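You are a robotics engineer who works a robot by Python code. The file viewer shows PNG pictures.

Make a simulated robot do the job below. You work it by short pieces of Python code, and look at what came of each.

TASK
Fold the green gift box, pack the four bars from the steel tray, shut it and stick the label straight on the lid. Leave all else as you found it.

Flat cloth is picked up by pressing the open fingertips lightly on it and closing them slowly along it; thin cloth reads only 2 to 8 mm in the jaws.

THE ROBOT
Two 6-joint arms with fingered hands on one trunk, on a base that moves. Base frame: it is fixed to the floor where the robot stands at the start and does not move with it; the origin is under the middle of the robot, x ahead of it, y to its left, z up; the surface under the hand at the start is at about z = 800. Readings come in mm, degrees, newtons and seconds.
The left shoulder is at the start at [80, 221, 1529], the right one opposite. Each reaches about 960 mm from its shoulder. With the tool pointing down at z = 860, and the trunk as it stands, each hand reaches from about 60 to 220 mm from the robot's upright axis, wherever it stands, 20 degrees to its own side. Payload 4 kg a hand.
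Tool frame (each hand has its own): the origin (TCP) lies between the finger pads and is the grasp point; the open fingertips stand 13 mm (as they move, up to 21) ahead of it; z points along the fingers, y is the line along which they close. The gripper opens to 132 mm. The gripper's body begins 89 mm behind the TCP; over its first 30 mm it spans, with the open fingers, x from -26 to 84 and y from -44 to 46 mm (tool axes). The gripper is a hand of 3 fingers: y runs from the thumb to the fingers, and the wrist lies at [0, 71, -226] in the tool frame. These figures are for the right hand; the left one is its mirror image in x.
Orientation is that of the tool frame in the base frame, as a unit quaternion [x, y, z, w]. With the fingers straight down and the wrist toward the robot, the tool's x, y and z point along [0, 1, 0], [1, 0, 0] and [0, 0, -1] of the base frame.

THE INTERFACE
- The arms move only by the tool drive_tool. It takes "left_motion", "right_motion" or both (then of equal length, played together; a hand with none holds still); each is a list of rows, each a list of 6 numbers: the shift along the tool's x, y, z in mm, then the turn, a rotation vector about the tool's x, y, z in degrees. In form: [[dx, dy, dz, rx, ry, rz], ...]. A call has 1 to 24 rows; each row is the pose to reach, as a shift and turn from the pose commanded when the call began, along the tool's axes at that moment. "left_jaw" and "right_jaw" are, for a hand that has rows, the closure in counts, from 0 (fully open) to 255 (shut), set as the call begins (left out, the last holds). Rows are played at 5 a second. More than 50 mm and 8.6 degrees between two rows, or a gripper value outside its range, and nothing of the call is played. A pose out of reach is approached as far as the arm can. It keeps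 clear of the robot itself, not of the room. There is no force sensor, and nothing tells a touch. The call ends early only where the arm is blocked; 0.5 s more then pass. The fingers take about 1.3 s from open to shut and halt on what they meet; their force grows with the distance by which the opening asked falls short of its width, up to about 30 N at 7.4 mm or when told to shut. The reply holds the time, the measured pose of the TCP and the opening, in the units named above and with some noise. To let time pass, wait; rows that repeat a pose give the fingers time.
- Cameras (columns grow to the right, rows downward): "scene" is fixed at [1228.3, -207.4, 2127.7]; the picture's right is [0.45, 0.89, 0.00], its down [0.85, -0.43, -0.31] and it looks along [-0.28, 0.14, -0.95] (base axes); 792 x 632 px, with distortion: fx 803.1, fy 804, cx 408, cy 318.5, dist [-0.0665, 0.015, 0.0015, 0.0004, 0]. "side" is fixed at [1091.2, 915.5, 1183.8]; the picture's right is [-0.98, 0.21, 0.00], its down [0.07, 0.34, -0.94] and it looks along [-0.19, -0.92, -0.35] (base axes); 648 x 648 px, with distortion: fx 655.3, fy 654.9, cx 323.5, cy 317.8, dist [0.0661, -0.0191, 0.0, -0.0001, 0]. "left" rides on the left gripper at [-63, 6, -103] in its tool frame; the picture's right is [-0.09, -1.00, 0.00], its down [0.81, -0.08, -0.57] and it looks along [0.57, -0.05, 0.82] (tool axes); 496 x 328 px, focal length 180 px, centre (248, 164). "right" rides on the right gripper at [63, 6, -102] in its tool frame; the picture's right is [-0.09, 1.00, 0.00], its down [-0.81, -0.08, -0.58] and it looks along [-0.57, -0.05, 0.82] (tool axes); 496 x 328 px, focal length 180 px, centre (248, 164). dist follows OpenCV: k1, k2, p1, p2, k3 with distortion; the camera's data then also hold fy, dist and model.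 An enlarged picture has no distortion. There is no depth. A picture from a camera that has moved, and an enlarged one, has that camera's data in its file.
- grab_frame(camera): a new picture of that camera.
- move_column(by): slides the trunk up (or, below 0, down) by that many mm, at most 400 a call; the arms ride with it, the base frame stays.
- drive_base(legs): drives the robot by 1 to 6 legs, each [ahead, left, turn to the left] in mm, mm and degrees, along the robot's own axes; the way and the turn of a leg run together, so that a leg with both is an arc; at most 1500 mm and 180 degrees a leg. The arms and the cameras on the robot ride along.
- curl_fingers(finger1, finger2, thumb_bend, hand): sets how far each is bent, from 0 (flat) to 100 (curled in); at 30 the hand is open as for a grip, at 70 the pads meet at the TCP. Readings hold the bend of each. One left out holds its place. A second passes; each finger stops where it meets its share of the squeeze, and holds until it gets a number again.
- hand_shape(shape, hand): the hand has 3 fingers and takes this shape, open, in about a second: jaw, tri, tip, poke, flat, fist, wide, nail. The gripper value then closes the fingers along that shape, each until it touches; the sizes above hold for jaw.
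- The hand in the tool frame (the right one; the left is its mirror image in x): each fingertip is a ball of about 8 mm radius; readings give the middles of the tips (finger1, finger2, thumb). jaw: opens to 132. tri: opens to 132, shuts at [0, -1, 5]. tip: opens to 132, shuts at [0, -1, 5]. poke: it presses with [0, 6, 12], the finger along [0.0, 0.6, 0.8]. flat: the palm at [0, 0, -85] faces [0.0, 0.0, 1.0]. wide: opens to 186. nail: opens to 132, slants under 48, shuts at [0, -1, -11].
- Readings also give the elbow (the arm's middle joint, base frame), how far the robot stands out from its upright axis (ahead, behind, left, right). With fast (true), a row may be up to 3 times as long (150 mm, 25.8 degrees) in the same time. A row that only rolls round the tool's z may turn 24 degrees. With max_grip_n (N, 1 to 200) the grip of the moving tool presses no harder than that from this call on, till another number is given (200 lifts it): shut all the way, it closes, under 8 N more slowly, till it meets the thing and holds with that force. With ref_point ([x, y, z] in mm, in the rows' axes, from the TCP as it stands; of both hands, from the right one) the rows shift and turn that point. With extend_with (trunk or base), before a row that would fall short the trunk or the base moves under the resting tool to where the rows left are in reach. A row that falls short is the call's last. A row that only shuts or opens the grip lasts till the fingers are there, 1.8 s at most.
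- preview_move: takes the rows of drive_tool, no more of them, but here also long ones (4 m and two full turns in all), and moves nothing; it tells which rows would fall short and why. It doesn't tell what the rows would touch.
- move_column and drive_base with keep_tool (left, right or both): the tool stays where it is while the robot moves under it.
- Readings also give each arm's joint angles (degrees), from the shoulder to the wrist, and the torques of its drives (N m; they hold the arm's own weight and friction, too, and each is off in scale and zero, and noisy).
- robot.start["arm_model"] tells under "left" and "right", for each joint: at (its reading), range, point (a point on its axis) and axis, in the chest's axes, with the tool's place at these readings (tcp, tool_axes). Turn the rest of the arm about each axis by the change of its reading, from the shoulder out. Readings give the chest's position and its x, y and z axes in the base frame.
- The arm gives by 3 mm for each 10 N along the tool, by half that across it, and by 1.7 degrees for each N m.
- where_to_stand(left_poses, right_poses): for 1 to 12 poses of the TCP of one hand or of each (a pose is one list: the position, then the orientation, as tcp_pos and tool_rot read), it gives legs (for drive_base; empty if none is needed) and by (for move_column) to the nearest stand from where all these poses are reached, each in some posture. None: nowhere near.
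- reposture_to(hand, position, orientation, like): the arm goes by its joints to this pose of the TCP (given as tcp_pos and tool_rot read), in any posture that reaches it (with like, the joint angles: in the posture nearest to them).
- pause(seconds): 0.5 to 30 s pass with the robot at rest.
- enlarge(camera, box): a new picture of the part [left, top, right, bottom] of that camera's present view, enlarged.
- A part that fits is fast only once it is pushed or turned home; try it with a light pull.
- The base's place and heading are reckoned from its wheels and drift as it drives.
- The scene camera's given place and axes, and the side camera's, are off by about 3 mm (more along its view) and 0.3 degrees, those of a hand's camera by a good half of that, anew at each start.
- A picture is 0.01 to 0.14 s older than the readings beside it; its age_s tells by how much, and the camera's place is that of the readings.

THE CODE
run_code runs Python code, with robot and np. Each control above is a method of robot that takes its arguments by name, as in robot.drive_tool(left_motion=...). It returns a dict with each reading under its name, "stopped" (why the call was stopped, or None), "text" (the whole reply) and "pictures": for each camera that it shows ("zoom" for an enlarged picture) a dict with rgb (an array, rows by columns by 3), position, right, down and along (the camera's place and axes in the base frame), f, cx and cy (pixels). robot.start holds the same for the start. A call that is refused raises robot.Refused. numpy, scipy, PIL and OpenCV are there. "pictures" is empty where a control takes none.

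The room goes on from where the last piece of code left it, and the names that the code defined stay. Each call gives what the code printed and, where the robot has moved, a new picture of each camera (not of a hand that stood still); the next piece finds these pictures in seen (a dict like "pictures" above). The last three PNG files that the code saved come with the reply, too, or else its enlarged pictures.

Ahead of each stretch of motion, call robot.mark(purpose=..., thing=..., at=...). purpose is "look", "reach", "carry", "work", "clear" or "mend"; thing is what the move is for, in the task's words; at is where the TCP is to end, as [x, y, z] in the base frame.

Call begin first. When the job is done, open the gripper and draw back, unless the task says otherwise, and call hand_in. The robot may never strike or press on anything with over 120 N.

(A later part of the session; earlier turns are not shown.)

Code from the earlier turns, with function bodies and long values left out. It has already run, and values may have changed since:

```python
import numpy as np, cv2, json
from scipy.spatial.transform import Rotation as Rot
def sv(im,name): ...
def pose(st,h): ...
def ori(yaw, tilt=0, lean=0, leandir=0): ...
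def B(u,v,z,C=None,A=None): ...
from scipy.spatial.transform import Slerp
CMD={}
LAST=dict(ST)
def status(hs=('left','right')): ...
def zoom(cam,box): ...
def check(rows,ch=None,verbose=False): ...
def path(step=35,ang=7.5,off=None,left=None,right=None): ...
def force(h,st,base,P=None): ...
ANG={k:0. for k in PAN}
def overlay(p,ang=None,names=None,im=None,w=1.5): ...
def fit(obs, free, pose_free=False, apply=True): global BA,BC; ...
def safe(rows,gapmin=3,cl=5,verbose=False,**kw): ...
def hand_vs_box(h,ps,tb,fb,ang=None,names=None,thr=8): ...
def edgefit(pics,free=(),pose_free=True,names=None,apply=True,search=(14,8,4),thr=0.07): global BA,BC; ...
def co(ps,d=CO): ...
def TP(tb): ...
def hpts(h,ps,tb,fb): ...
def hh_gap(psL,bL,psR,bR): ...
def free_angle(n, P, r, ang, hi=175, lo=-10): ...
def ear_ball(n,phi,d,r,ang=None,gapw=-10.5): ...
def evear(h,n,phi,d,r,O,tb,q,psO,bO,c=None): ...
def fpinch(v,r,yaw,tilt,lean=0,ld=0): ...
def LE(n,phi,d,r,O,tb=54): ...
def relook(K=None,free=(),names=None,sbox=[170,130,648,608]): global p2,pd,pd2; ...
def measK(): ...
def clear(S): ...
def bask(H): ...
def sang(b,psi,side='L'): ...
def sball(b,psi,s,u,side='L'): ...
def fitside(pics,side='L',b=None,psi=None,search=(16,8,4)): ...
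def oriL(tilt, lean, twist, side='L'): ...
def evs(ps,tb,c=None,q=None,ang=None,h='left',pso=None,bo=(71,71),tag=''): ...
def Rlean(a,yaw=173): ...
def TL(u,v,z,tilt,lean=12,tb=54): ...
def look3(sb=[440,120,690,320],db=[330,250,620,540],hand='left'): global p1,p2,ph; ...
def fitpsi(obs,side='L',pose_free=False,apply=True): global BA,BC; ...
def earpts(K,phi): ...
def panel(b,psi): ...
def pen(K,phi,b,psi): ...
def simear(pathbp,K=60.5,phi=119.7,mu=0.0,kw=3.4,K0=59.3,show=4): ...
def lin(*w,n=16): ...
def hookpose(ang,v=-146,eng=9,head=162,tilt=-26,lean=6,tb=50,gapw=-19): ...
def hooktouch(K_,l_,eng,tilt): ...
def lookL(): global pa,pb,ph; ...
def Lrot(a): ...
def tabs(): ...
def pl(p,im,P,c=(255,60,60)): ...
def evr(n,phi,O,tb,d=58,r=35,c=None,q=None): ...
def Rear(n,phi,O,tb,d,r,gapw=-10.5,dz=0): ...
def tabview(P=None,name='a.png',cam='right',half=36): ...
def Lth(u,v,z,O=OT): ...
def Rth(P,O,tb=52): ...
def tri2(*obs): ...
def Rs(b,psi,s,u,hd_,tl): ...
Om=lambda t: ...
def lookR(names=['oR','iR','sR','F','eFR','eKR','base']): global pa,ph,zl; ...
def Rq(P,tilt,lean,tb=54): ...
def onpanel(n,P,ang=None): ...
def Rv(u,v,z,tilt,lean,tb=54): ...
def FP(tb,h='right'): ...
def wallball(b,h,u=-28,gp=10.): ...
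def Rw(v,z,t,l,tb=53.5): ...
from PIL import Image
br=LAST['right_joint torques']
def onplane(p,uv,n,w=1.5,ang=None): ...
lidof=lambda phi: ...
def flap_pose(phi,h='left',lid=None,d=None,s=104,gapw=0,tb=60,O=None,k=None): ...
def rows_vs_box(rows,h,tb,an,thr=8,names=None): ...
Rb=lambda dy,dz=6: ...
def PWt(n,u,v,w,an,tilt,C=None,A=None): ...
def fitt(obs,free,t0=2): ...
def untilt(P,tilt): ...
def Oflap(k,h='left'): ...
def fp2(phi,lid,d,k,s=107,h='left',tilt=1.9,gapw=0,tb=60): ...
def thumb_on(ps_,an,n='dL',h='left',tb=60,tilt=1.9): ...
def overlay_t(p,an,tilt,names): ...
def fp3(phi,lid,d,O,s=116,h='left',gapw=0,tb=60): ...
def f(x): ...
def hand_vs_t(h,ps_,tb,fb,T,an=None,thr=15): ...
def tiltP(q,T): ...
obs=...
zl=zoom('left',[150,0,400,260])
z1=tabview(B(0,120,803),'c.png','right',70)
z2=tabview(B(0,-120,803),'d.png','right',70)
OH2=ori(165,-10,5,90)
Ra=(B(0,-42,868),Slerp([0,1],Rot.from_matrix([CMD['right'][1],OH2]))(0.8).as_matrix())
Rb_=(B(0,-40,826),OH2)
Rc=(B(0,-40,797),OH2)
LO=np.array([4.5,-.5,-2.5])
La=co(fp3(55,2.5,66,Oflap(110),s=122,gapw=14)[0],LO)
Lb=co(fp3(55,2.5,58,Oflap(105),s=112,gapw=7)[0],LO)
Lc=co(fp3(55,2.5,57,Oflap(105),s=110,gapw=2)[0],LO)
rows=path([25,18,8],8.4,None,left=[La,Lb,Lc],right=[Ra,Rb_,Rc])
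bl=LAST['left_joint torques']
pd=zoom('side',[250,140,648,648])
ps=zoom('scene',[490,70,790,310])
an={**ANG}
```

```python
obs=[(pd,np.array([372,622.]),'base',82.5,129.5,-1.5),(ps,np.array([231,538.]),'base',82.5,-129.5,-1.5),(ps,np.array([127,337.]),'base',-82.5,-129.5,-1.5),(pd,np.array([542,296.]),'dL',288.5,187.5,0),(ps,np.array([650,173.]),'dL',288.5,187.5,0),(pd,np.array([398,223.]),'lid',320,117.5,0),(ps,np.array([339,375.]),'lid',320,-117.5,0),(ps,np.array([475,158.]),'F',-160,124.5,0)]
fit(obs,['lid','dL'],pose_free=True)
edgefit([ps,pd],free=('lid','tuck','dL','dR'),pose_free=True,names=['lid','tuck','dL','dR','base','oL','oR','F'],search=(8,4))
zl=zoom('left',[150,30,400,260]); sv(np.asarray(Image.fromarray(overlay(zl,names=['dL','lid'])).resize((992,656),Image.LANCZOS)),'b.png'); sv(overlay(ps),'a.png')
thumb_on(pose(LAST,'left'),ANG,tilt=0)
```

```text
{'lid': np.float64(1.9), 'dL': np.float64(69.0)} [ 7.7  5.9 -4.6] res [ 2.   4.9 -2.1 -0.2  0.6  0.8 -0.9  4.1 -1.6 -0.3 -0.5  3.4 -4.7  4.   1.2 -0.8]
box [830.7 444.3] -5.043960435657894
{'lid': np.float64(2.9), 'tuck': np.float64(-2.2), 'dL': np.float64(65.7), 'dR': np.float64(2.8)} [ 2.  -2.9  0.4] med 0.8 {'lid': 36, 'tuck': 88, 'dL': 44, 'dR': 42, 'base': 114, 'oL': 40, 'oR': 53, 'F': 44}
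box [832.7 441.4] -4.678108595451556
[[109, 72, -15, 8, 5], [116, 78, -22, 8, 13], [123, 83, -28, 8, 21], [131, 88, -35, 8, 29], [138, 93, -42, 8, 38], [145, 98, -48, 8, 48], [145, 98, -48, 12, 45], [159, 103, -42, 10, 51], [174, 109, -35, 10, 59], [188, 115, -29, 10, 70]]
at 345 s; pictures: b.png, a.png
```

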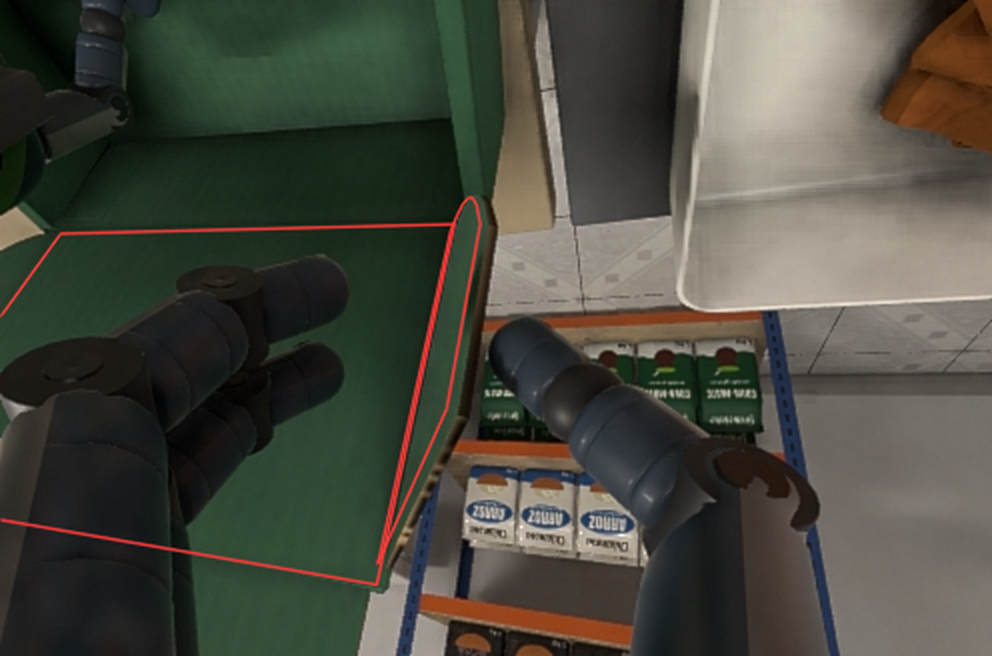

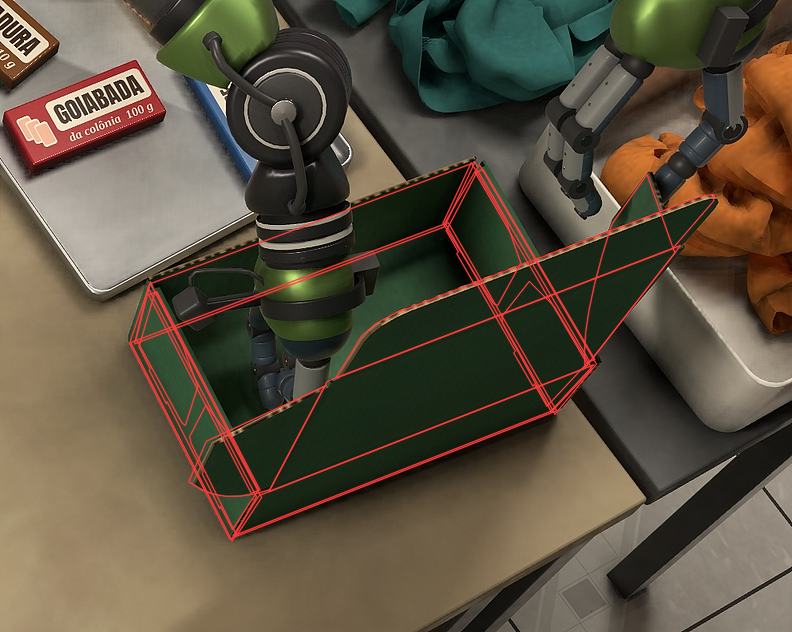

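```python
BC=np.array([832.,443.]); BA=np.radians(-4.8); ANG.update(lid=2.5,dL=63,dR=1)
LO=np.array([3.5,-2.,-1.])
sch=[(63,2.5,57,4,108),(70,4,56,1,112),(82,6,56,1,116),(95,5,56,1,120),(108,4,56,1,125),(120,2,55,1,125),(130,-1,55,1,125),(137,-4,55,1,125),(143,-8,55,1,125)]
Oc=CMD['left'][1]; Lr=[]
for i,(p_,l_,d_,g_,k_) in enumerate(sch):
    O=Slerp([0,1],Rot.from_matrix([Oc,Oflap(125)]))(min(1,(i+1)/5)).as_matrix(); ps_,an=fp3(p_,l_,d_,O,s=108,gapw=g_); Lr.append(co(ps_,LO)); print(p_,hand_vs_box('left',ps_,60,60,an,thr=10))
robot.mark(purpose='work',thing='left dust flap of the gift box: crease it past square',at=Lr[-1][0].round().tolist())
r=safe({'left':Lr},cl=-20); status(); print(force('left',LAST,bl),force('right',LAST,br))
pd=zoom('side',[250,140,648,648]); zl=zoom('left',[150,40,390,199]); ps=zoom('scene',[490,70,790,310])
sv(overlay(ps,ang=an,names=['dL','lid','tuck','base','dR']),'a.png'); sv(overlay(pd,ang=an,names=['dL','lid','base']),'b.png'); sv(np.asarray(Image.fromarray(overlay(zl,ang=an,names=['dL','sL'])).resize((992,656),Image.LANCZOS)),'c.png')
```

```text
63 {'thumb/dL': 4}
70 {'thumb/dL': 1}
82 {'thumb/dL': 1}
95 {'thumb/dL': 1}
108 {'thumb/dL': 1}
120 {'thumb/dL': 1}
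130 {'thumb/dL': 1}
137 {'thumb/dL': 1}
143 {'thumb/dL': 1}
rows 9 {'err': 0, 'gap': 80, 'dq': 7, 'stand': 419, 'disp': 315, 'table': 214, 'basket': 156}
l tcp [ 892.8  494.3 1007.8] off [-2.4  0.8  4.9] [-0.1 -0.2  0.2] w 33.2 q [ -6  52  58 -21 -82 -88] {'stand': 419, 'disp': 325, 'table': 237, 'basket': 192}
   tips [[877.6, 471.3, 1004.1], [899.2, 468.0, 1016.5], [902.1, 516.3, 997.5]] bend [60.0, 59.0, 60.0] tq [-1.32, 15.73, -3.93, 5.57, 0.27, 1.06, -0.14]
r tcp [826.7 400.5 809.6] off [ 4.   2.1 12.6] [-0.3 -0.3  0.6] w 0.2 q [ -25   56   17  -44  -39 -112] {'stand': 189, 'disp': 181, 'table': 31, 'basket': 179}
   tips [[828.8, 387.6, 810.5], [834.0, 411.1, 810.0], [822.0, 401.6, 812.5]] bend [77.0, 76.0, 82.0] tq [-4.83, 7.14, 1.69, -3.1, 2.69, 0.68, 0.69]
chest [50.3, 355.1, 1333.7] t 347.3 gap 83
(array([-0.8, -1.1,  2.3]), array([ 0.5,  0.3, -0.1,  0. , -0. ,  0. ])) (array([  3.4,  11.3, -32.5]), array([-1.4,  5.4, -3. , -0.3, -0.1,  0.2]))
at 347 s; pictures: scene, left, side, a.png, b.png, c.png
```

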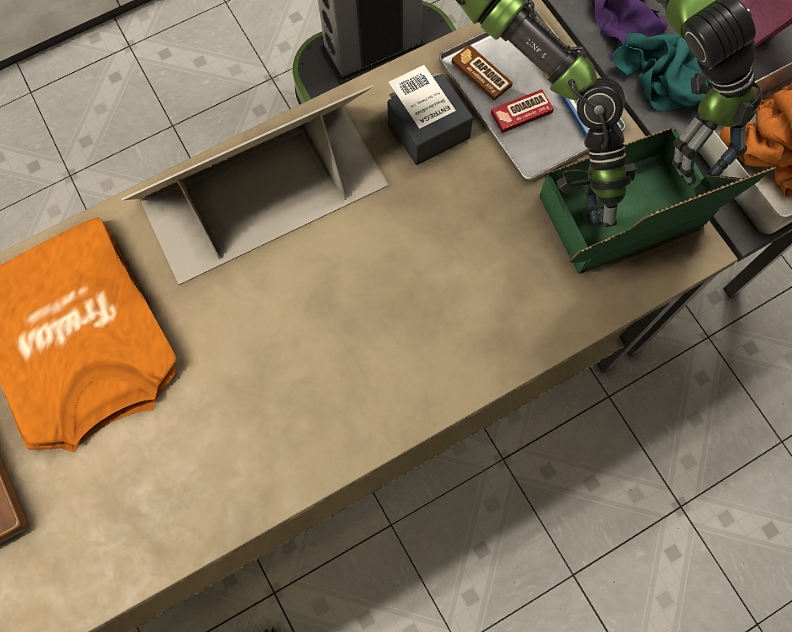

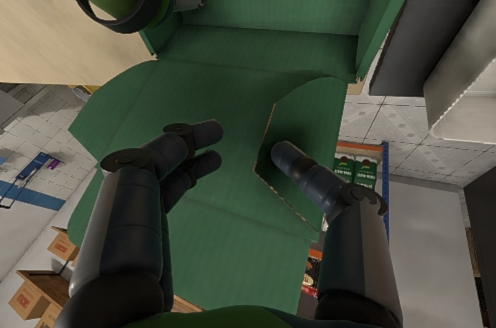

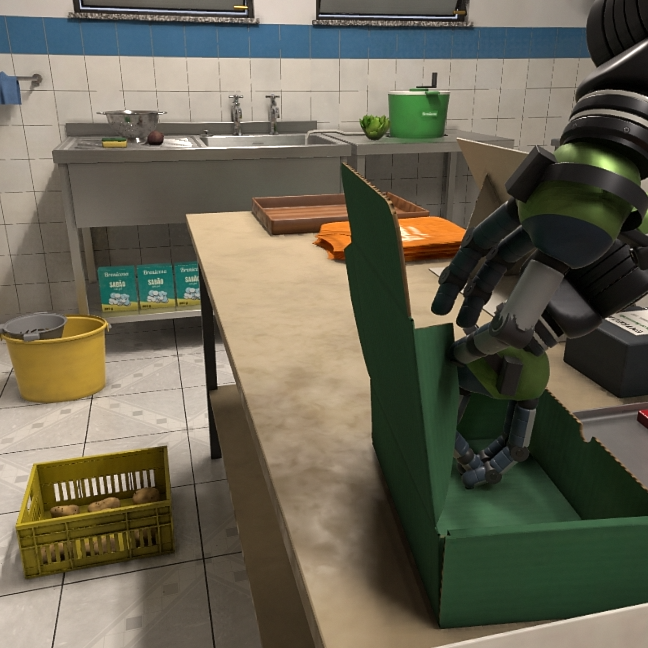

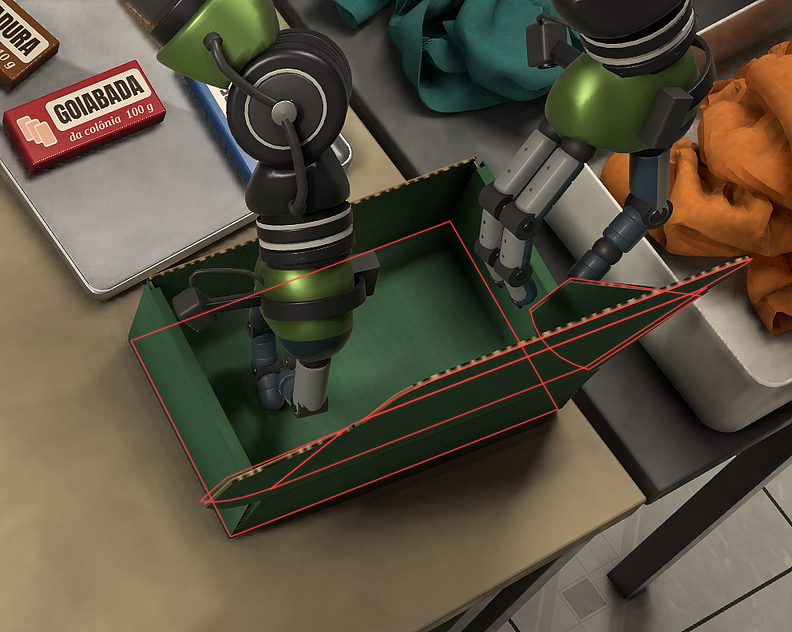

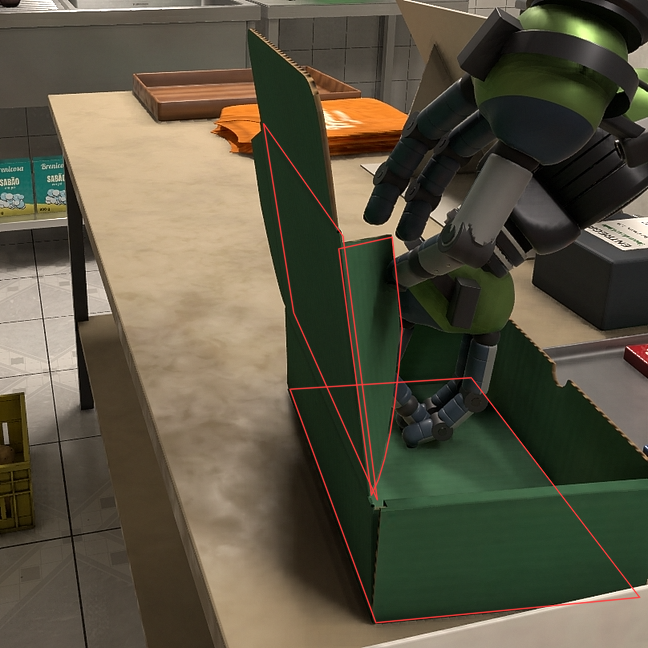

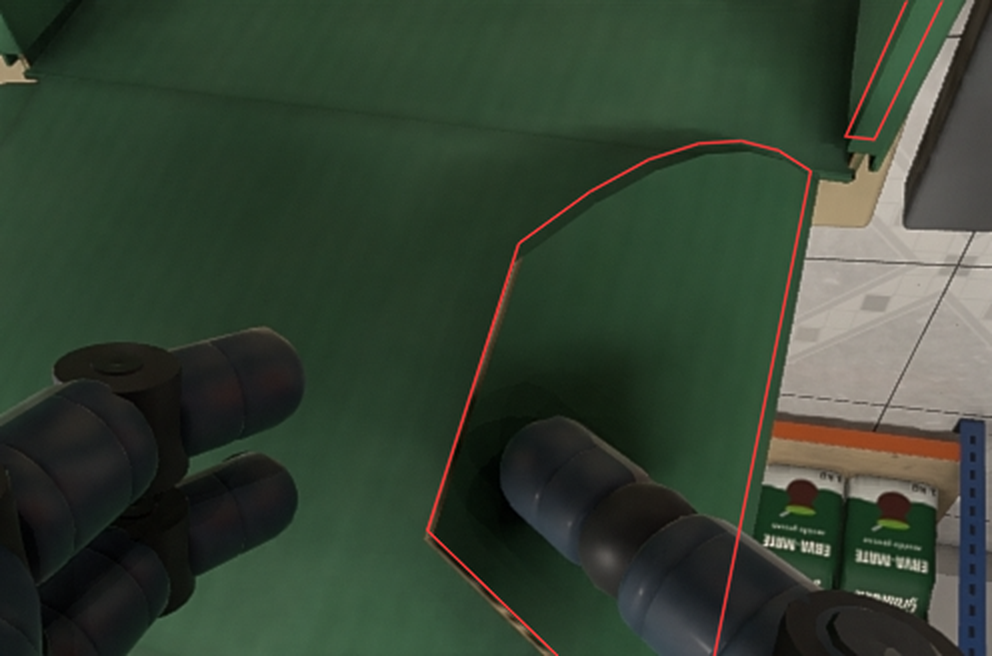

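```python
O=CMD['left'][1]
sch=[(134,-3,55,1),(122,0,55,1),(108,1,55,1),(94,1,55,1),(82,1,56,1),(70,1,58,2)]
Lr=[co(fp3(p_,l_,d_,O,s=108,gapw=g_)[0],LO) for p_,l_,d_,g_ in sch]
robot.mark(purpose='clear',thing='left dust flap of the gift box',at=Lr[-1][0].round().tolist())
r=safe({'left':Lr},cl=-20); status(['left']); an={**ANG,'dL':85,'lid':1}
pd=zoom('side',[250,140,648,648]); zl=zoom('left',[130,30,370,189]); ps=zoom('scene',[490,70,790,310])
sv(overlay(ps,ang=an,names=['dL','lid','tuck','base','dR']),'a.png'); sv(overlay(pd,ang=an,names=['dL','lid','base']),'b.png'); sv(np.asarray(Image.fromarray(overlay(zl,ang=an,names=['dL','sL'])).resize((992,656),Image.LANCZOS)),'c.png')
```

```text
rows 6 {'err': 0, 'gap': 82, 'dq': 3, 'stand': 422, 'disp': 317, 'table': 222, 'basket': 157}
l tcp [871.5 564.  998.2] off [-3.1  0.2  0. ] [-0.1 -0.2  0.1] w 32.4 q [  0  47  66 -18 -83 -94] {'stand': 455, 'disp': 333, 'table': 223, 'basket': 158}
   tips [[856.2, 541.0, 994.5], [877.8, 537.7, 1006.9], [880.8, 586.0, 987.9]] bend [60.0, 59.0, 60.0] tq [-0.92, 14.8, -4.01, 4.86, -0.08, 0.82, -0.23]
chest [50.3, 355.2, 1333.7] t 349.6 gap
at 350 s; pictures: scene, left, side, a.png, b.png, c.png
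```

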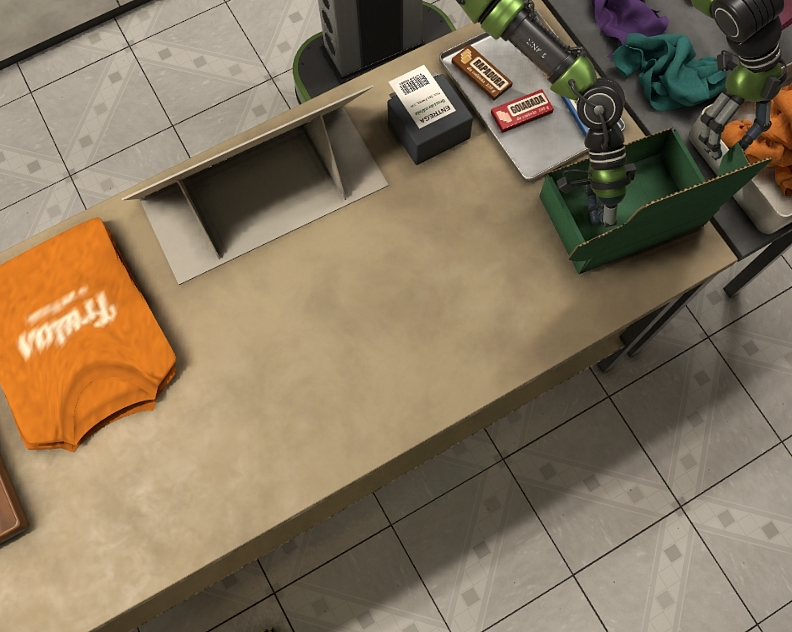

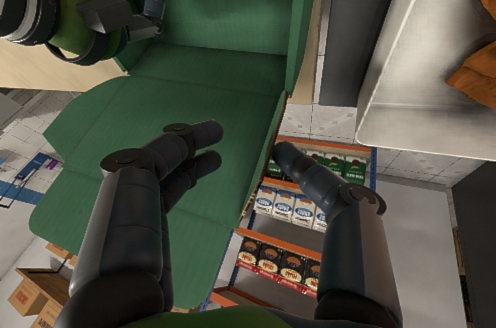

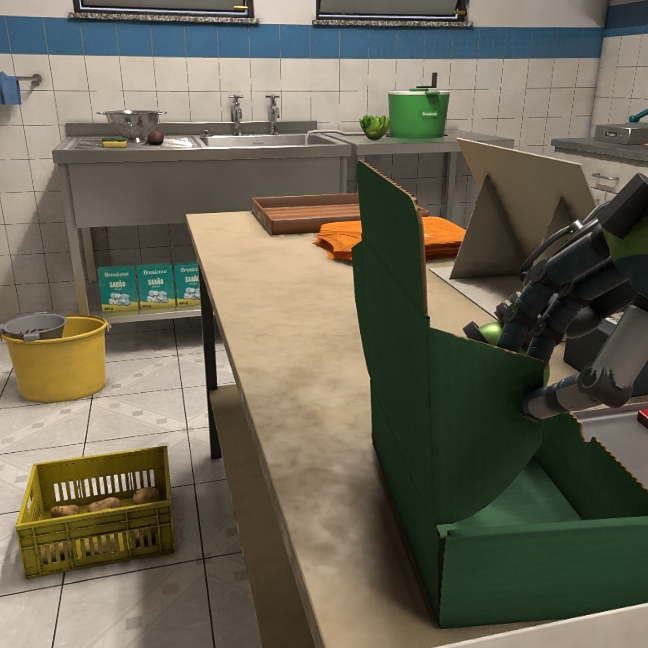

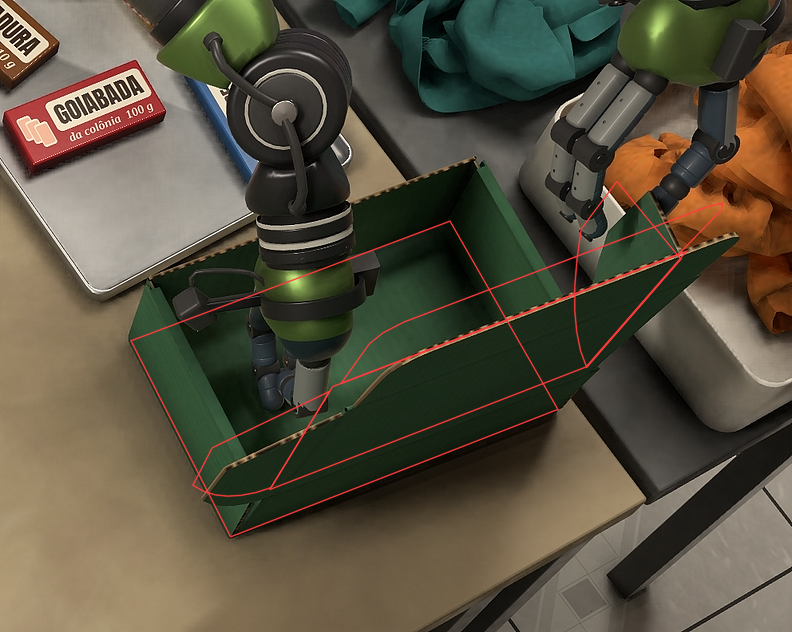

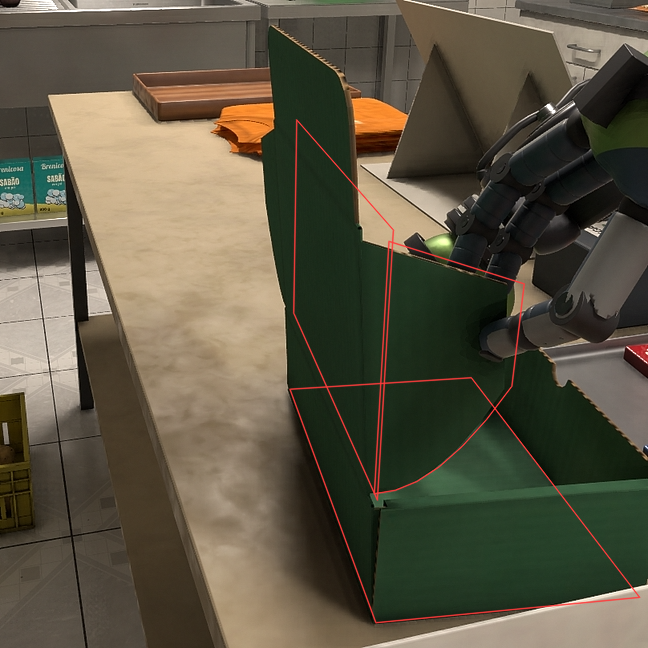

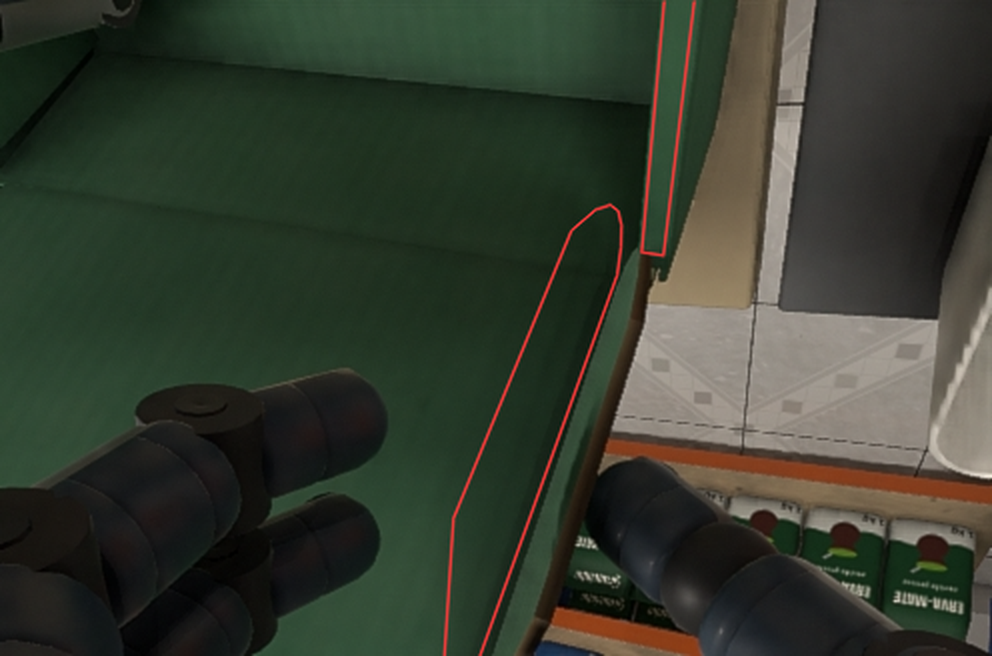

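```python
obs=[(ps,np.array([650,191.]),'dL',288.5,187.5,0),(pd,np.array([510,284.]),'dL',288.5,187.5,0),(pd,np.array([360,226.]),'lid',320,117.5,0),(ps,np.array([350,408.]),'lid',320,-117.5,0),(zl,np.array([638,318.])/2,'dL',229.2,187.5,0)]
fit(obs,['lid','dL']); thumb_on(pose(LAST,'left'),ANG,tilt=0)
Lw=(CMD['left'][0]+np.array([-22,16,4.]),CMD['left'][1]); rows=path(14,7.5,None,left=[Lw]); print(rows_vs_box(rows,'left',60,ANG,thr=12))
robot.mark(purpose='clear',thing='left dust flap of the gift box',at=Lw[0].round().tolist())
r=safe(rows,cl=-20); status(['left'])
pd=zoom('side',[250,140,648,648]); zl=zoom('left',[130,30,370,189]); ps=zoom('scene',[490,70,790,310]); an=ANG
sv(overlay(ps,ang=an,names=['dL','lid','tuck','base','dR']),'a.png'); sv(overlay(pd,ang=an,names=['dL','lid','base']),'b.png'); sv(np.asarray(Image.fromarray(overlay(zl,ang=an,names=['dL','sL'])).resize((992,656),Image.LANCZOS)),'c.png')
```

```text
{'lid': np.float64(-4.5), 'dL': np.float64(75.1)} [] res [ 0.7 -1.6 -0.8  0.8 -0.4  3.4 -3.1  2.  -0.5 -2. ]
[[102, 65, -13, 8, 3], [107, 71, -20, 8, 10], [113, 77, -28, 8, 19], [118, 83, -36, 8, 28], [124, 88, -43, 8, 37], [129, 94, -51, 8, 46], [129, 94, -51, 12, 43], [143, 103, -46, 10, 47], [157, 112, -42, 10, 54], [170, 120, -37, 10, 64]]
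{'thumb/dL': 8}
rows 2 {'err': 0, 'gap': 120, 'dq': 3, 'stand': 459, 'disp': 333, 'table': 211, 'basket': 158}
l tcp [ 849.7  576.9 1003.6] off [-2.9 -2.9  1.4] [-0.1 -0.4  0.2] w 32.4 q [  2  44  74 -17 -86 -97] {'stand': 463, 'disp': 329, 'table': 205, 'basket': 159}
   tips [[834.5, 553.9, 999.8], [856.1, 550.6, 1012.3], [859.0, 599.0, 993.3]] bend [60.0, 59.0, 60.0] tq [-0.22, 13.81, -3.43, 4.61, 0.05, 0.61, -0.21]
chest [50.3, 355.5, 1333.8] t 350.4 gap
at 350 s; pictures: scene, left, side, a.png, b.png, c.png
```

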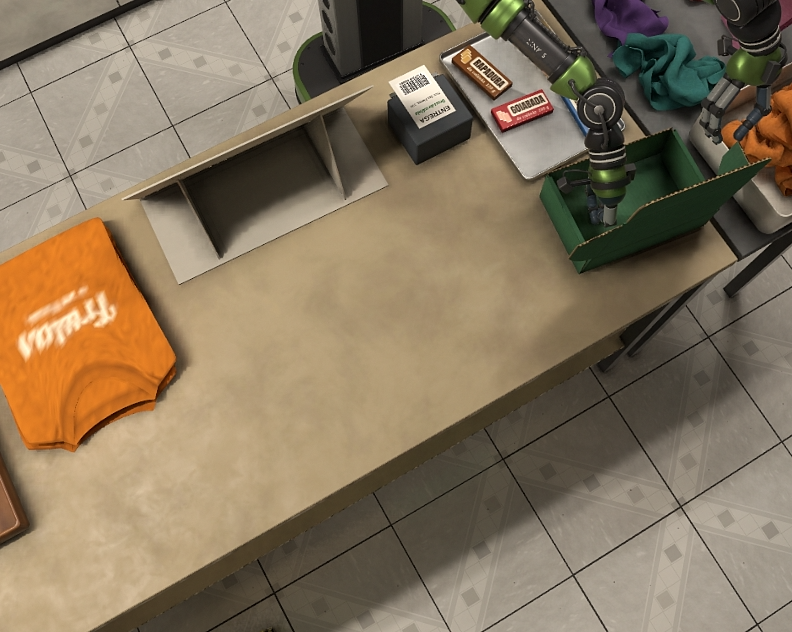

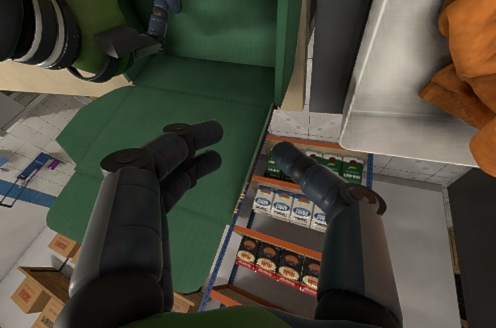

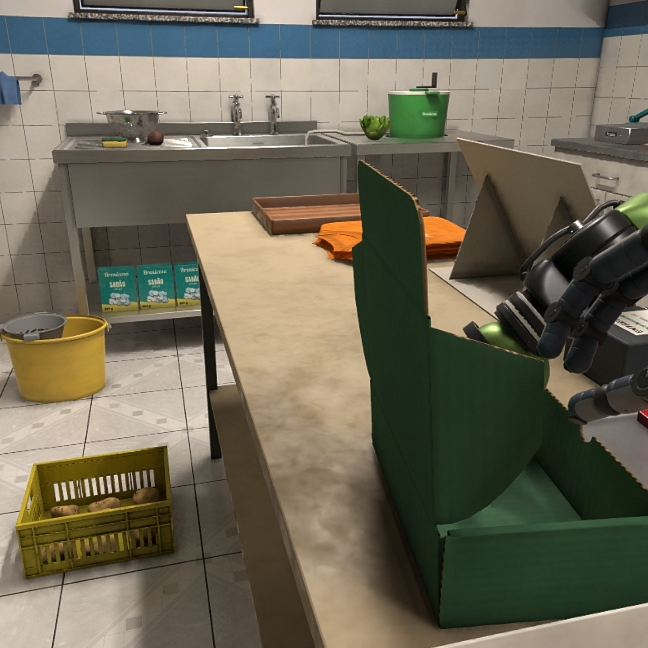

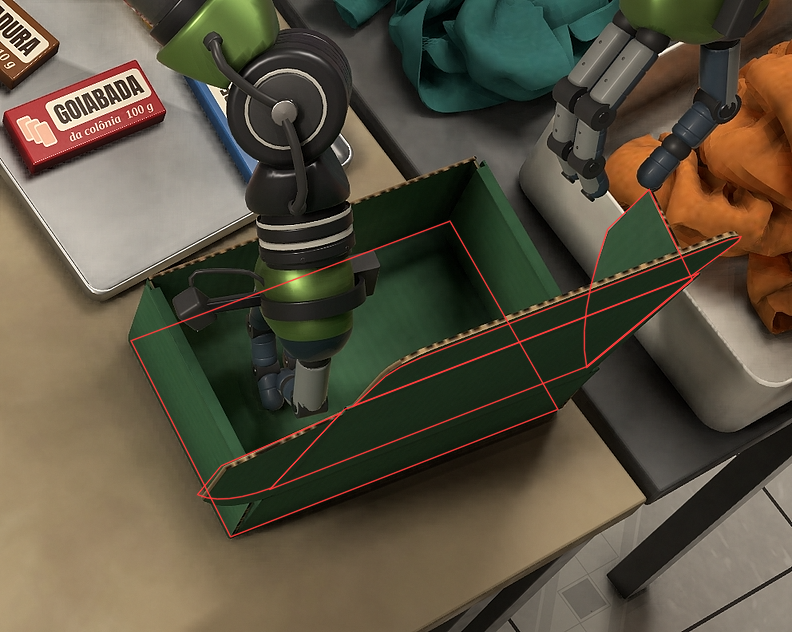

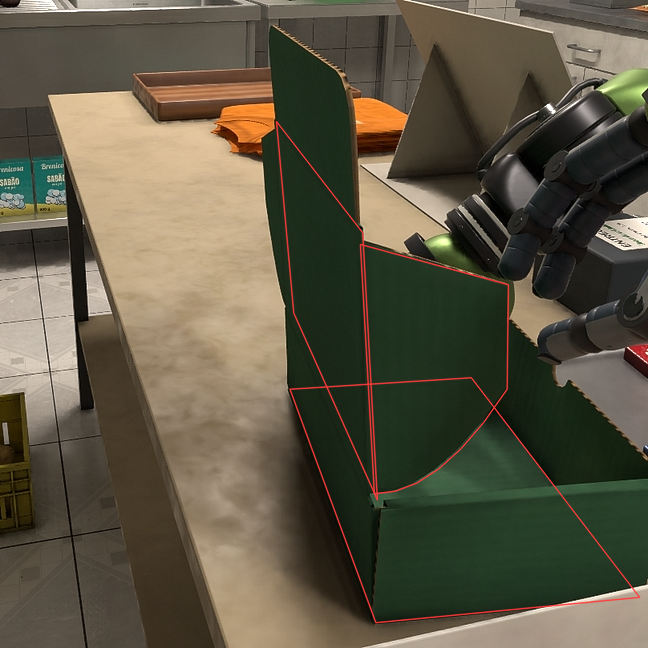

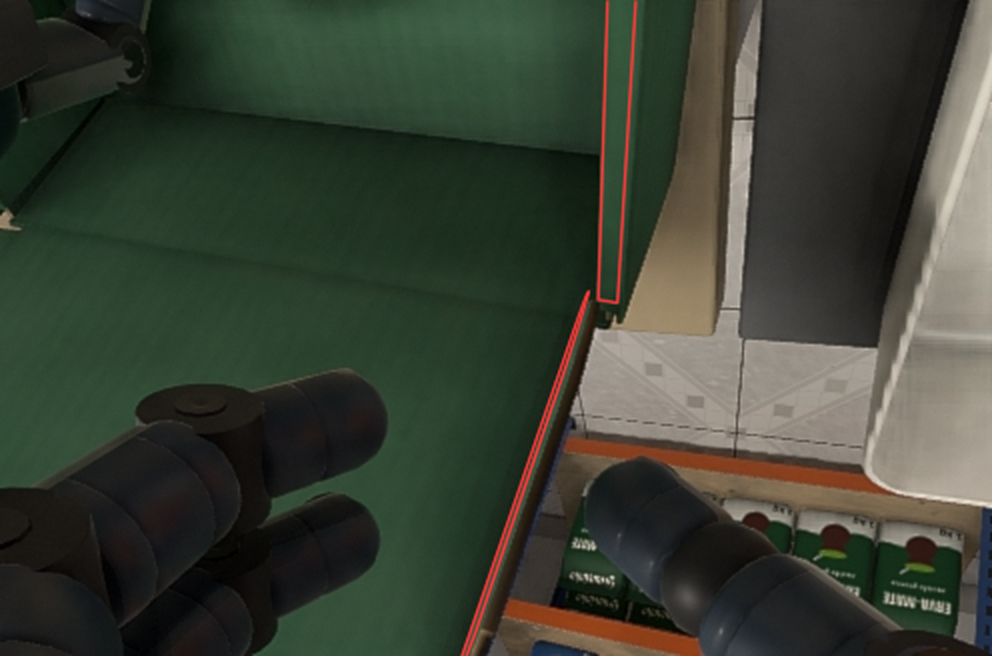

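```python
BC=np.array([832.,443.5]); BA=np.radians(-4.8); ANG.update(lid=-4.5,dL=75,dR=2,tuck=-2)
OL2=ori(-168,-10,5,-90); OR0=Oflap(0,'right')
fr=lambda phi,lid,d,s,g,O=OR0: fp3(phi,lid,d,O,s=s,h='right',gapw=g)[0]
sl=lambda A,Bm,t: Slerp([0,1],Rot.from_matrix([A,Bm]))(t).as_matrix()
OLc=CMD['left'][1]
Lw=[(np.array([822,574,1002.]),sl(OLc,OL2,.12)),(np.array([800,545,985.]),sl(OLc,OL2,.38)),(B(-18,52,930),sl(OLc,OL2,.7)),(B(-5,30,868),sl(OLc,OL2,.95)),(B(0,25,826),OL2),(B(0,25,797),OL2)]
Rw=[(B(0,-40,835),OH2),(B(-10,-70,935),sl(OH2,OR0,.5)),fr(2,-4.5,68,152,-42),fr(2,-4.5,70,150,8),fr(2,-4.5,66,130,10),fr(2,-4.5,62,108,6)]
rows=path([24,42,44,30,24,14],8.4,{'right':TP(60)},left=Lw,right=Rw)
print(rows_vs_box({'left':rows['left'][:-3]},'left',66,ANG,thr=14),rows_vs_box({'right':rows['right'][2:]},'right',60,ANG,thr=14))
check(rows,verbose=True); print([hh_gap(a,(65,65),b,(60,60)) for a,b in zip(rows['left'],rows['right'])])
```

```text
{'thumb/base': 14, 'fing/table': 10, 'fing/base': 7} {'thumb/dR': 6, 'fing/dR': 10}
 0 | l e 0.0 dq  5 [   1   42   76  -17  -86 -101] [462, 325, 200, 153] | r e 0.0 dq  2 [ -25   56   20  -42  -41 -114] [188, 185, 37, 182] gap 103
 1 | l e 0.0 dq  4 [   1   40   80  -17  -87 -106] [461, 317, 189, 143] | r e 0.0 dq  7 [ -25   54   27  -39  -45 -118] [186, 196, 56, 184] gap 84
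 2 | l e 0.0 dq  5 [   0   39   82  -17  -85 -111] [457, 310, 183, 137] | r e 0.0 dq 16 [ -25   48   43  -36  -54 -125] [181, 181, 88, 192] gap 76
 3 | l e 0.0 dq  5 [  -1   38   83  -18  -84 -116] [452, 303, 177, 132] | r e 0.0 dq 10 [ -25   45   53  -36  -60 -128] [180, 168, 120, 205] gap 68
 4 | l e 0.0 dq  5 [  -2   36   84  -18  -83 -121] [442, 296, 171, 127] | r e 0.0 dq  7 [ -25   44   60  -37  -65 -131] [179, 162, 152, 222] gap 40
 5 | l e 0.0 dq  4 [  -4   36   82  -18  -79 -124] [427, 291, 171, 129] | r e 0.0 dq  3 [ -23   45   63  -37  -66 -134] [170, 164, 175, 257] gap 33
 6 | l e 0.0 dq  4 [  -5   37   79  -18  -75 -128] [412, 286, 172, 130] | r e 0.0 dq  3 [ -21   45   65  -37  -67 -137] [160, 167, 197, 293] gap 38
 7 | l e 0.0 dq  4 [  -6   37   76  -18  -72 -131] [398, 282, 167, 133] | r e 0.0 dq  3 [ -19   46   67  -36  -68 -139] [151, 172, 219, 328] gap 51
 8 | l e 0.0 dq  4 [  -8   37   73  -18  -68 -135] [384, 278, 153, 131] | r e 0.0 dq  2 [ -17   48   68  -36  -68 -142] [142, 179, 226, 364] gap 72
 9 | l e 0.0 dq  5 [  -9   37   70  -18  -63 -139] [373, 274, 131, 121] | r e 0.0 dq  5 [ -16   50   62  -36  -66 -140] [139, 193, 240, 370] gap 76
10 | l e 0.0 dq  5 [  -9   38   66  -18  -59 -143] [363, 272, 110, 113] | r e 0.0 dq  6 [ -15   53   56  -37  -63 -139] [138, 209, 238, 376] gap 84
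11 | l e 0.0 dq  5 [ -10   38   61  -18  -54 -147] [355, 261, 89, 108] | r e 0.0 dq  7 [ -15   56   49  -38  -59 -137] [139, 228, 235, 383] gap 95
12 | l e 0.0 dq  4 [ -11   39   57  -19  -50 -147] [352, 246, 68, 99] | r e 0.0 dq  1 [ -15   56   48  -38  -58 -135] [140, 226, 225, 377] gap 99
13 | l e 0.0 dq  5 [ -11   39   52  -20  -46 -147] [352, 232, 47, 94] | r e 0.0 dq  1 [ -15   56   47  -39  -57 -134] [140, 225, 215, 371] gap 104
14 | l e 0.0 dq  2 [ -11   40   50  -20  -44 -146] [353, 227, 37, 91] | r e 0.0 dq  1 [ -15   55   47  -39  -57 -134] [140, 222, 208, 364] gap 105
15 | l e 0.0 dq  2 [ -11   40   48  -21  -42 -145] [354, 221, 27, 88] | r e 0.0 dq  1 [ -16   55   47  -40  -56 -133] [140, 219, 201, 358] gap 106
16 | l e 0.0 dq  2 [ -11   40   45  -22  -40 -144] [355, 216, 18, 87] | r e 0.0 dq  1 [ -16   54   47  -40  -56 -132] [140, 215, 193, 351] gap 107
rows 17 {'err': 0, 'gap': 33, 'dq': 16, 'stand': 138, 'disp': 162, 'table': 18, 'basket': 87}
[102, 89, 88, 84, 60, 59, 65, 79, 98, 101, 107, 115, 118, 121, 122, 122, 122]
at 350 s; pictures: none, as the robot has not moved
```

```python
robot.mark(purpose='reach',thing='right dust flap of the gift box (left hand holds the box down)',at=Rw[-1][0].round().tolist())
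r=safe(rows,cl=-20,left_jaw=255,right_jaw=190); status(); print(force('left',LAST,bl)); br=LAST['right_joint torques']
thumb_on(pose(LAST,'right'),ANG,n='dR',h='right',tilt=0)
pd=zoom('side',[250,140,648,648]); ps=zoom('scene',[490,70,790,310]); an=ANG; zr=zoom('right',[100,60,400,258])
sv(overlay(ps,ang=an,names=['dL','lid','tuck','base','dR']),'a.png'); sv(overlay(pd,ang=an,names=['dL','lid','base']),'b.png'); sv(np.asarray(Image.fromarray(overlay(zr,ang=an,names=['dR','sR'])).resize((992,656),Image.LANCZOS)),'c.png')
```

```text
rows 17 {'err': 0, 'gap': 33, 'dq': 16, 'stand': 138, 'disp': 162, 'table': 18, 'basket': 87}
l tcp [834.1 469.2 814.3] off [ 0.   0.8 17.3] [ 0.4 -0.4  0.3] w 0.1 q [ -11   39   50  -21  -43 -145] {'stand': 350, 'disp': 222, 'table': 34, 'basket': 91}
   tips [[829.7, 480.5, 811.5], [836.2, 456.7, 812.2], [833.1, 469.0, 813.9]] bend [73.0, 73.0, 74.0] tq [-1.2, 1.07, -3.41, -1.65, 1.39, -0.23, 0.16]
r tcp [900.3 266.4 982.8] off [-2.3  1.6  1.8] [ 0.1 -0.1  0.3] w 33.0 q [ -16   53   48  -40  -56 -133] {'stand': 139, 'disp': 211, 'table': 194, 'basket': 350}
   tips [[875.7, 263.6, 969.6], [884.8, 286.2, 969.2], [923.8, 256.9, 987.4]] bend [60.0, 60.0, 60.0] tq [0.07, 34.19, 1.55, 4.4, -0.78, 0.92, 0.08]
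chest [49.5, 355.6, 1333.8] t 354.9 gap 93
(array([  1.1,  -4.2, -17. ]), array([-1.6,  2.3, -1. , -0.1,  0. , -0. ]))
[[110, 61, -13, 8, 3], [120, 61, -15, 8, 5], [131, 62, -16, 8, 6], [142, 63, -17, 8, 11], [153, 64, -19, 8, 19], [164, 65, -20, 8, 28], [164, 65, -20, 12, 25], [174, 61, -7, 10, 31], [185, 58, 6, 10, 39], [195, 55, 19, 10, 50]]
at 355 s; pictures: scene, right, left, side, a.png, b.png, c.png
```

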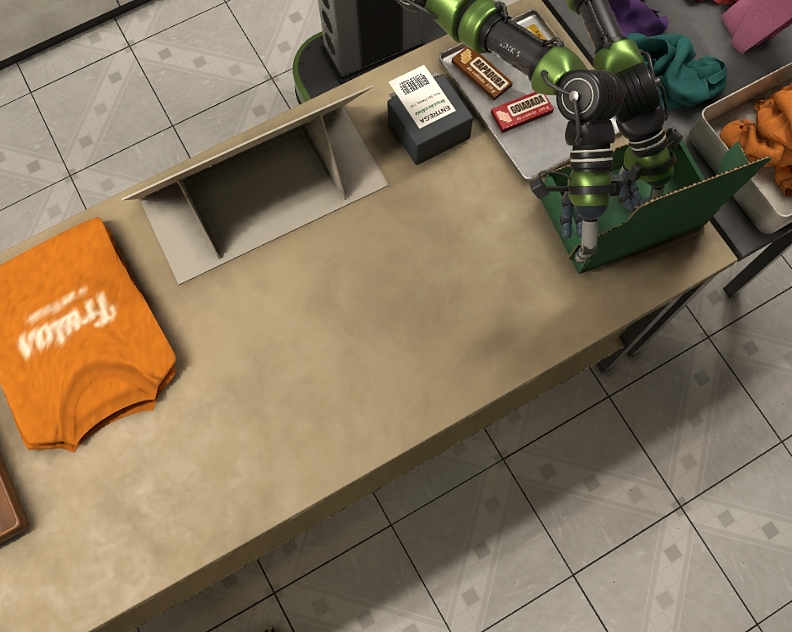

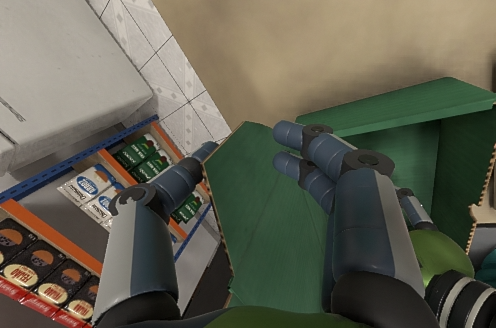

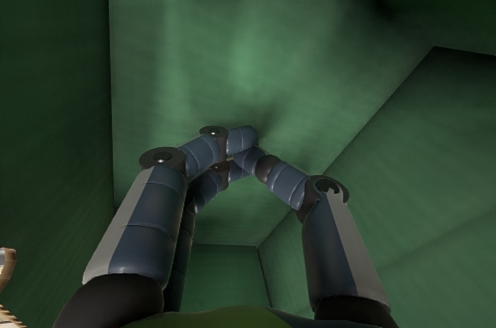

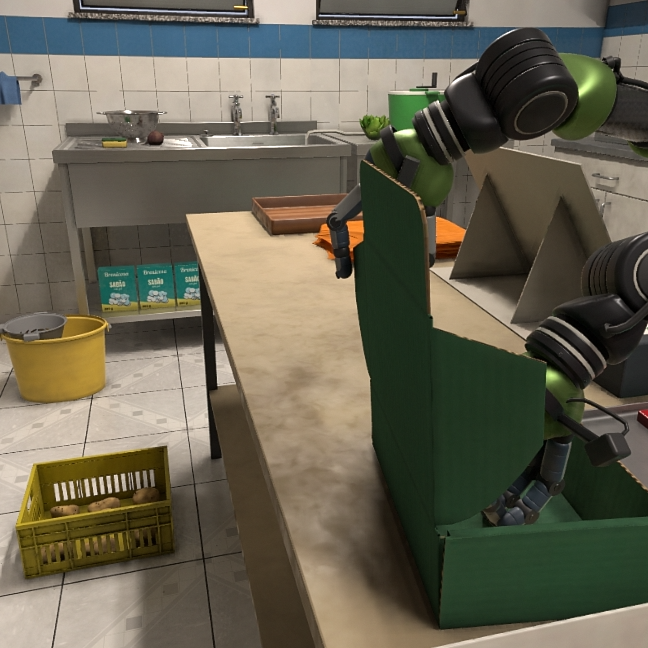

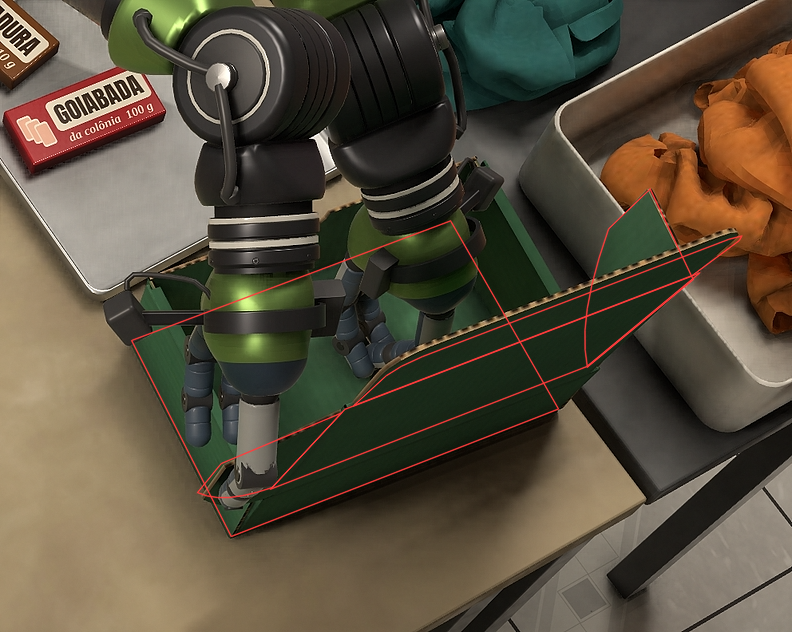

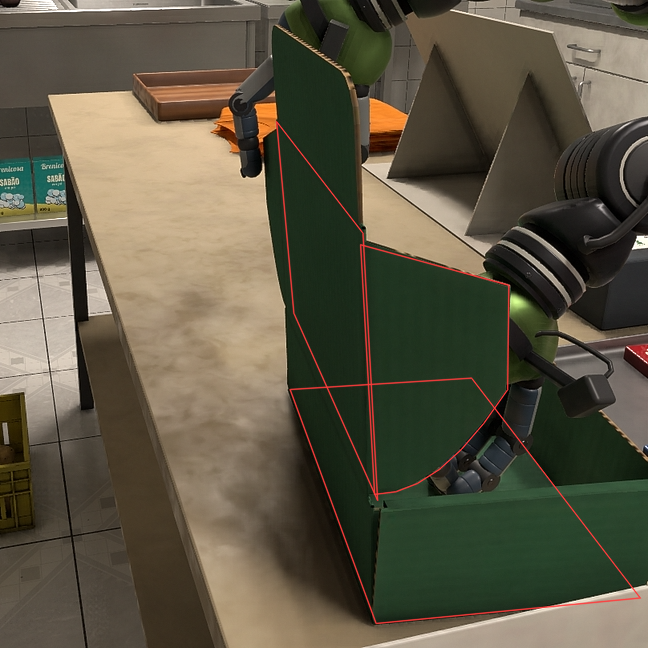

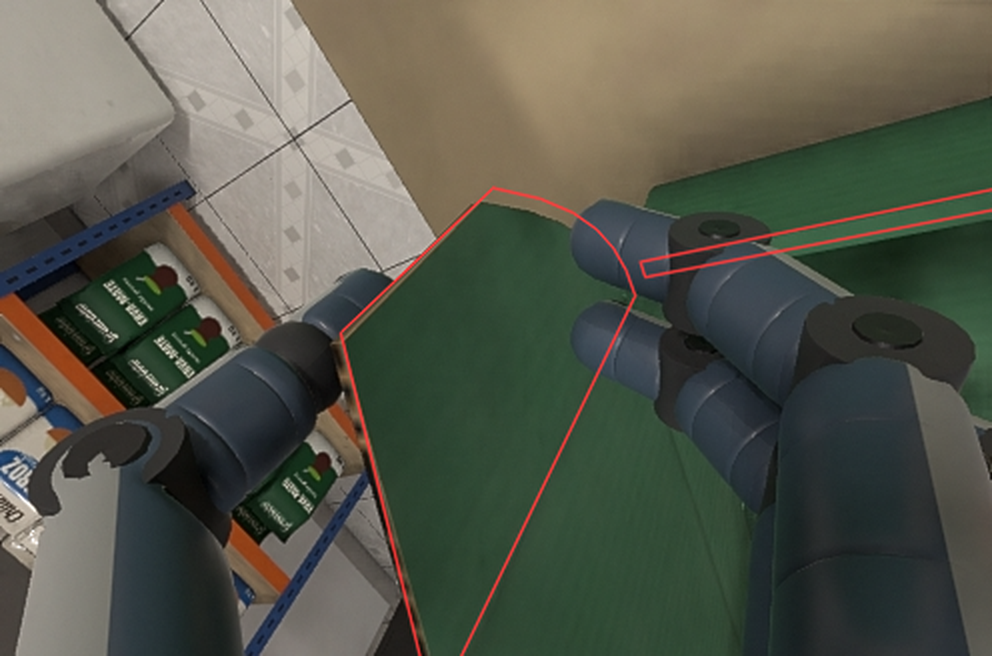

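```python
RO=np.array([2.3,-1.6,-1.8]); ANG.update(lid=-3.5)
sch=[(2,-3,61),(5,2,61),(9,8,60),(14,14,60),(20,19,59),(27,22,58),(35,22,57)]
Rr=[]; pL=pose(LAST,'left')
for p_,l_,d_ in sch:
    ps_,an=fp3(p_,l_,d_,Oflap(p_*1.5,'right'),s=110,h='right'); Rr.append(co(ps_,RO)); print(p_,hand_vs_box('right',ps_,60,60,an,thr=10),hand_vs_box('left',pL,72,72,an,names=['lid','tuck','dL','dR'],thr=25))
robot.mark(purpose='work',thing='right dust flap of the gift box: fold it in',at=Rr[-1][0].round().tolist())
r=safe({'right':Rr},cl=-20); status(); print(force('right',LAST,br))
pd=zoom('side',[250,140,648,648]); ps=zoom('scene',[490,70,790,310]); zr=zoom('right',[100,60,400,258])
sv(overlay(ps,ang=an,names=['dL','lid','tuck','base','dR']),'a.png'); sv(overlay(pd,ang=an,names=['dL','lid','base']),'b.png'); sv(np.asarray(Image.fromarray(overlay(zr,ang=an,names=['dR','sR'])).resize((992,656),Image.LANCZOS)),'c.png')
```

```text
2 {'thumb/dR': 0} {'thumb/table': 5, 'fing/table': 2}
5 {'thumb/dR': 0} {'thumb/table': 5, 'fing/table': 2}
9 {'thumb/dR': 0} {'thumb/table': 5, 'fing/table': 2}
14 {'thumb/dR': 0} {'thumb/table': 5, 'fing/table': 2}
20 {'thumb/dR': 0} {'thumb/table': 5, 'fing/table': 2}
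27 {'thumb/dR': 0} {'thumb/table': 5, 'fing/table': 2, 'body/lid': 24}
35 {'thumb/dR': 0} {'thumb/table': 5, 'fing/table': 2, 'body/lid': 24}
rows 7 {'err': 0, 'gap': 76, 'dq': 7, 'stand': 139, 'disp': 151, 'table': 189, 'basket': 307}
l tcp [834.1 469.1 814.3] off [ 0.   0.7 17.3] [ 0.4 -0.4  0.3] w 0.1 q [ -11   39   50  -21  -43 -145] {'stand': 351, 'disp': 222, 'table': 33, 'basket': 91}
   tips [[829.7, 480.4, 811.5], [836.2, 456.6, 812.2], [833.1, 468.9, 813.9]] bend [73.0, 73.0, 74.0] tq [-1.69, 2.05, -3.82, -1.5, 1.46, -0.16, 0.08]
r tcp [822.7 289.1 971.4] off [-1.6  0.4 -0.5] [ 0.1 -0.1  0.5] w 32.3 q [ -18   41   72  -39  -76 -115] {'stand': 146, 'disp': 146, 'table': 188, 'basket': 306}
   tips [[799.4, 298.2, 958.6], [815.3, 315.8, 964.4], [840.7, 272.2, 972.7]] bend [60.0, 60.0, 61.0] tq [-0.53, 28.42, 1.55, 3.54, 0.03, 0.13, -0.01]
chest [51.9, 355.3, 1332.6] t 356.9 gap 75
(array([-2.5,  1.5, -3.8]), array([-0.8,  2.4, -1. , -0. , -0. , -0. ]))
at 357 s; pictures: scene, right, side, a.png, b.png, c.png
```

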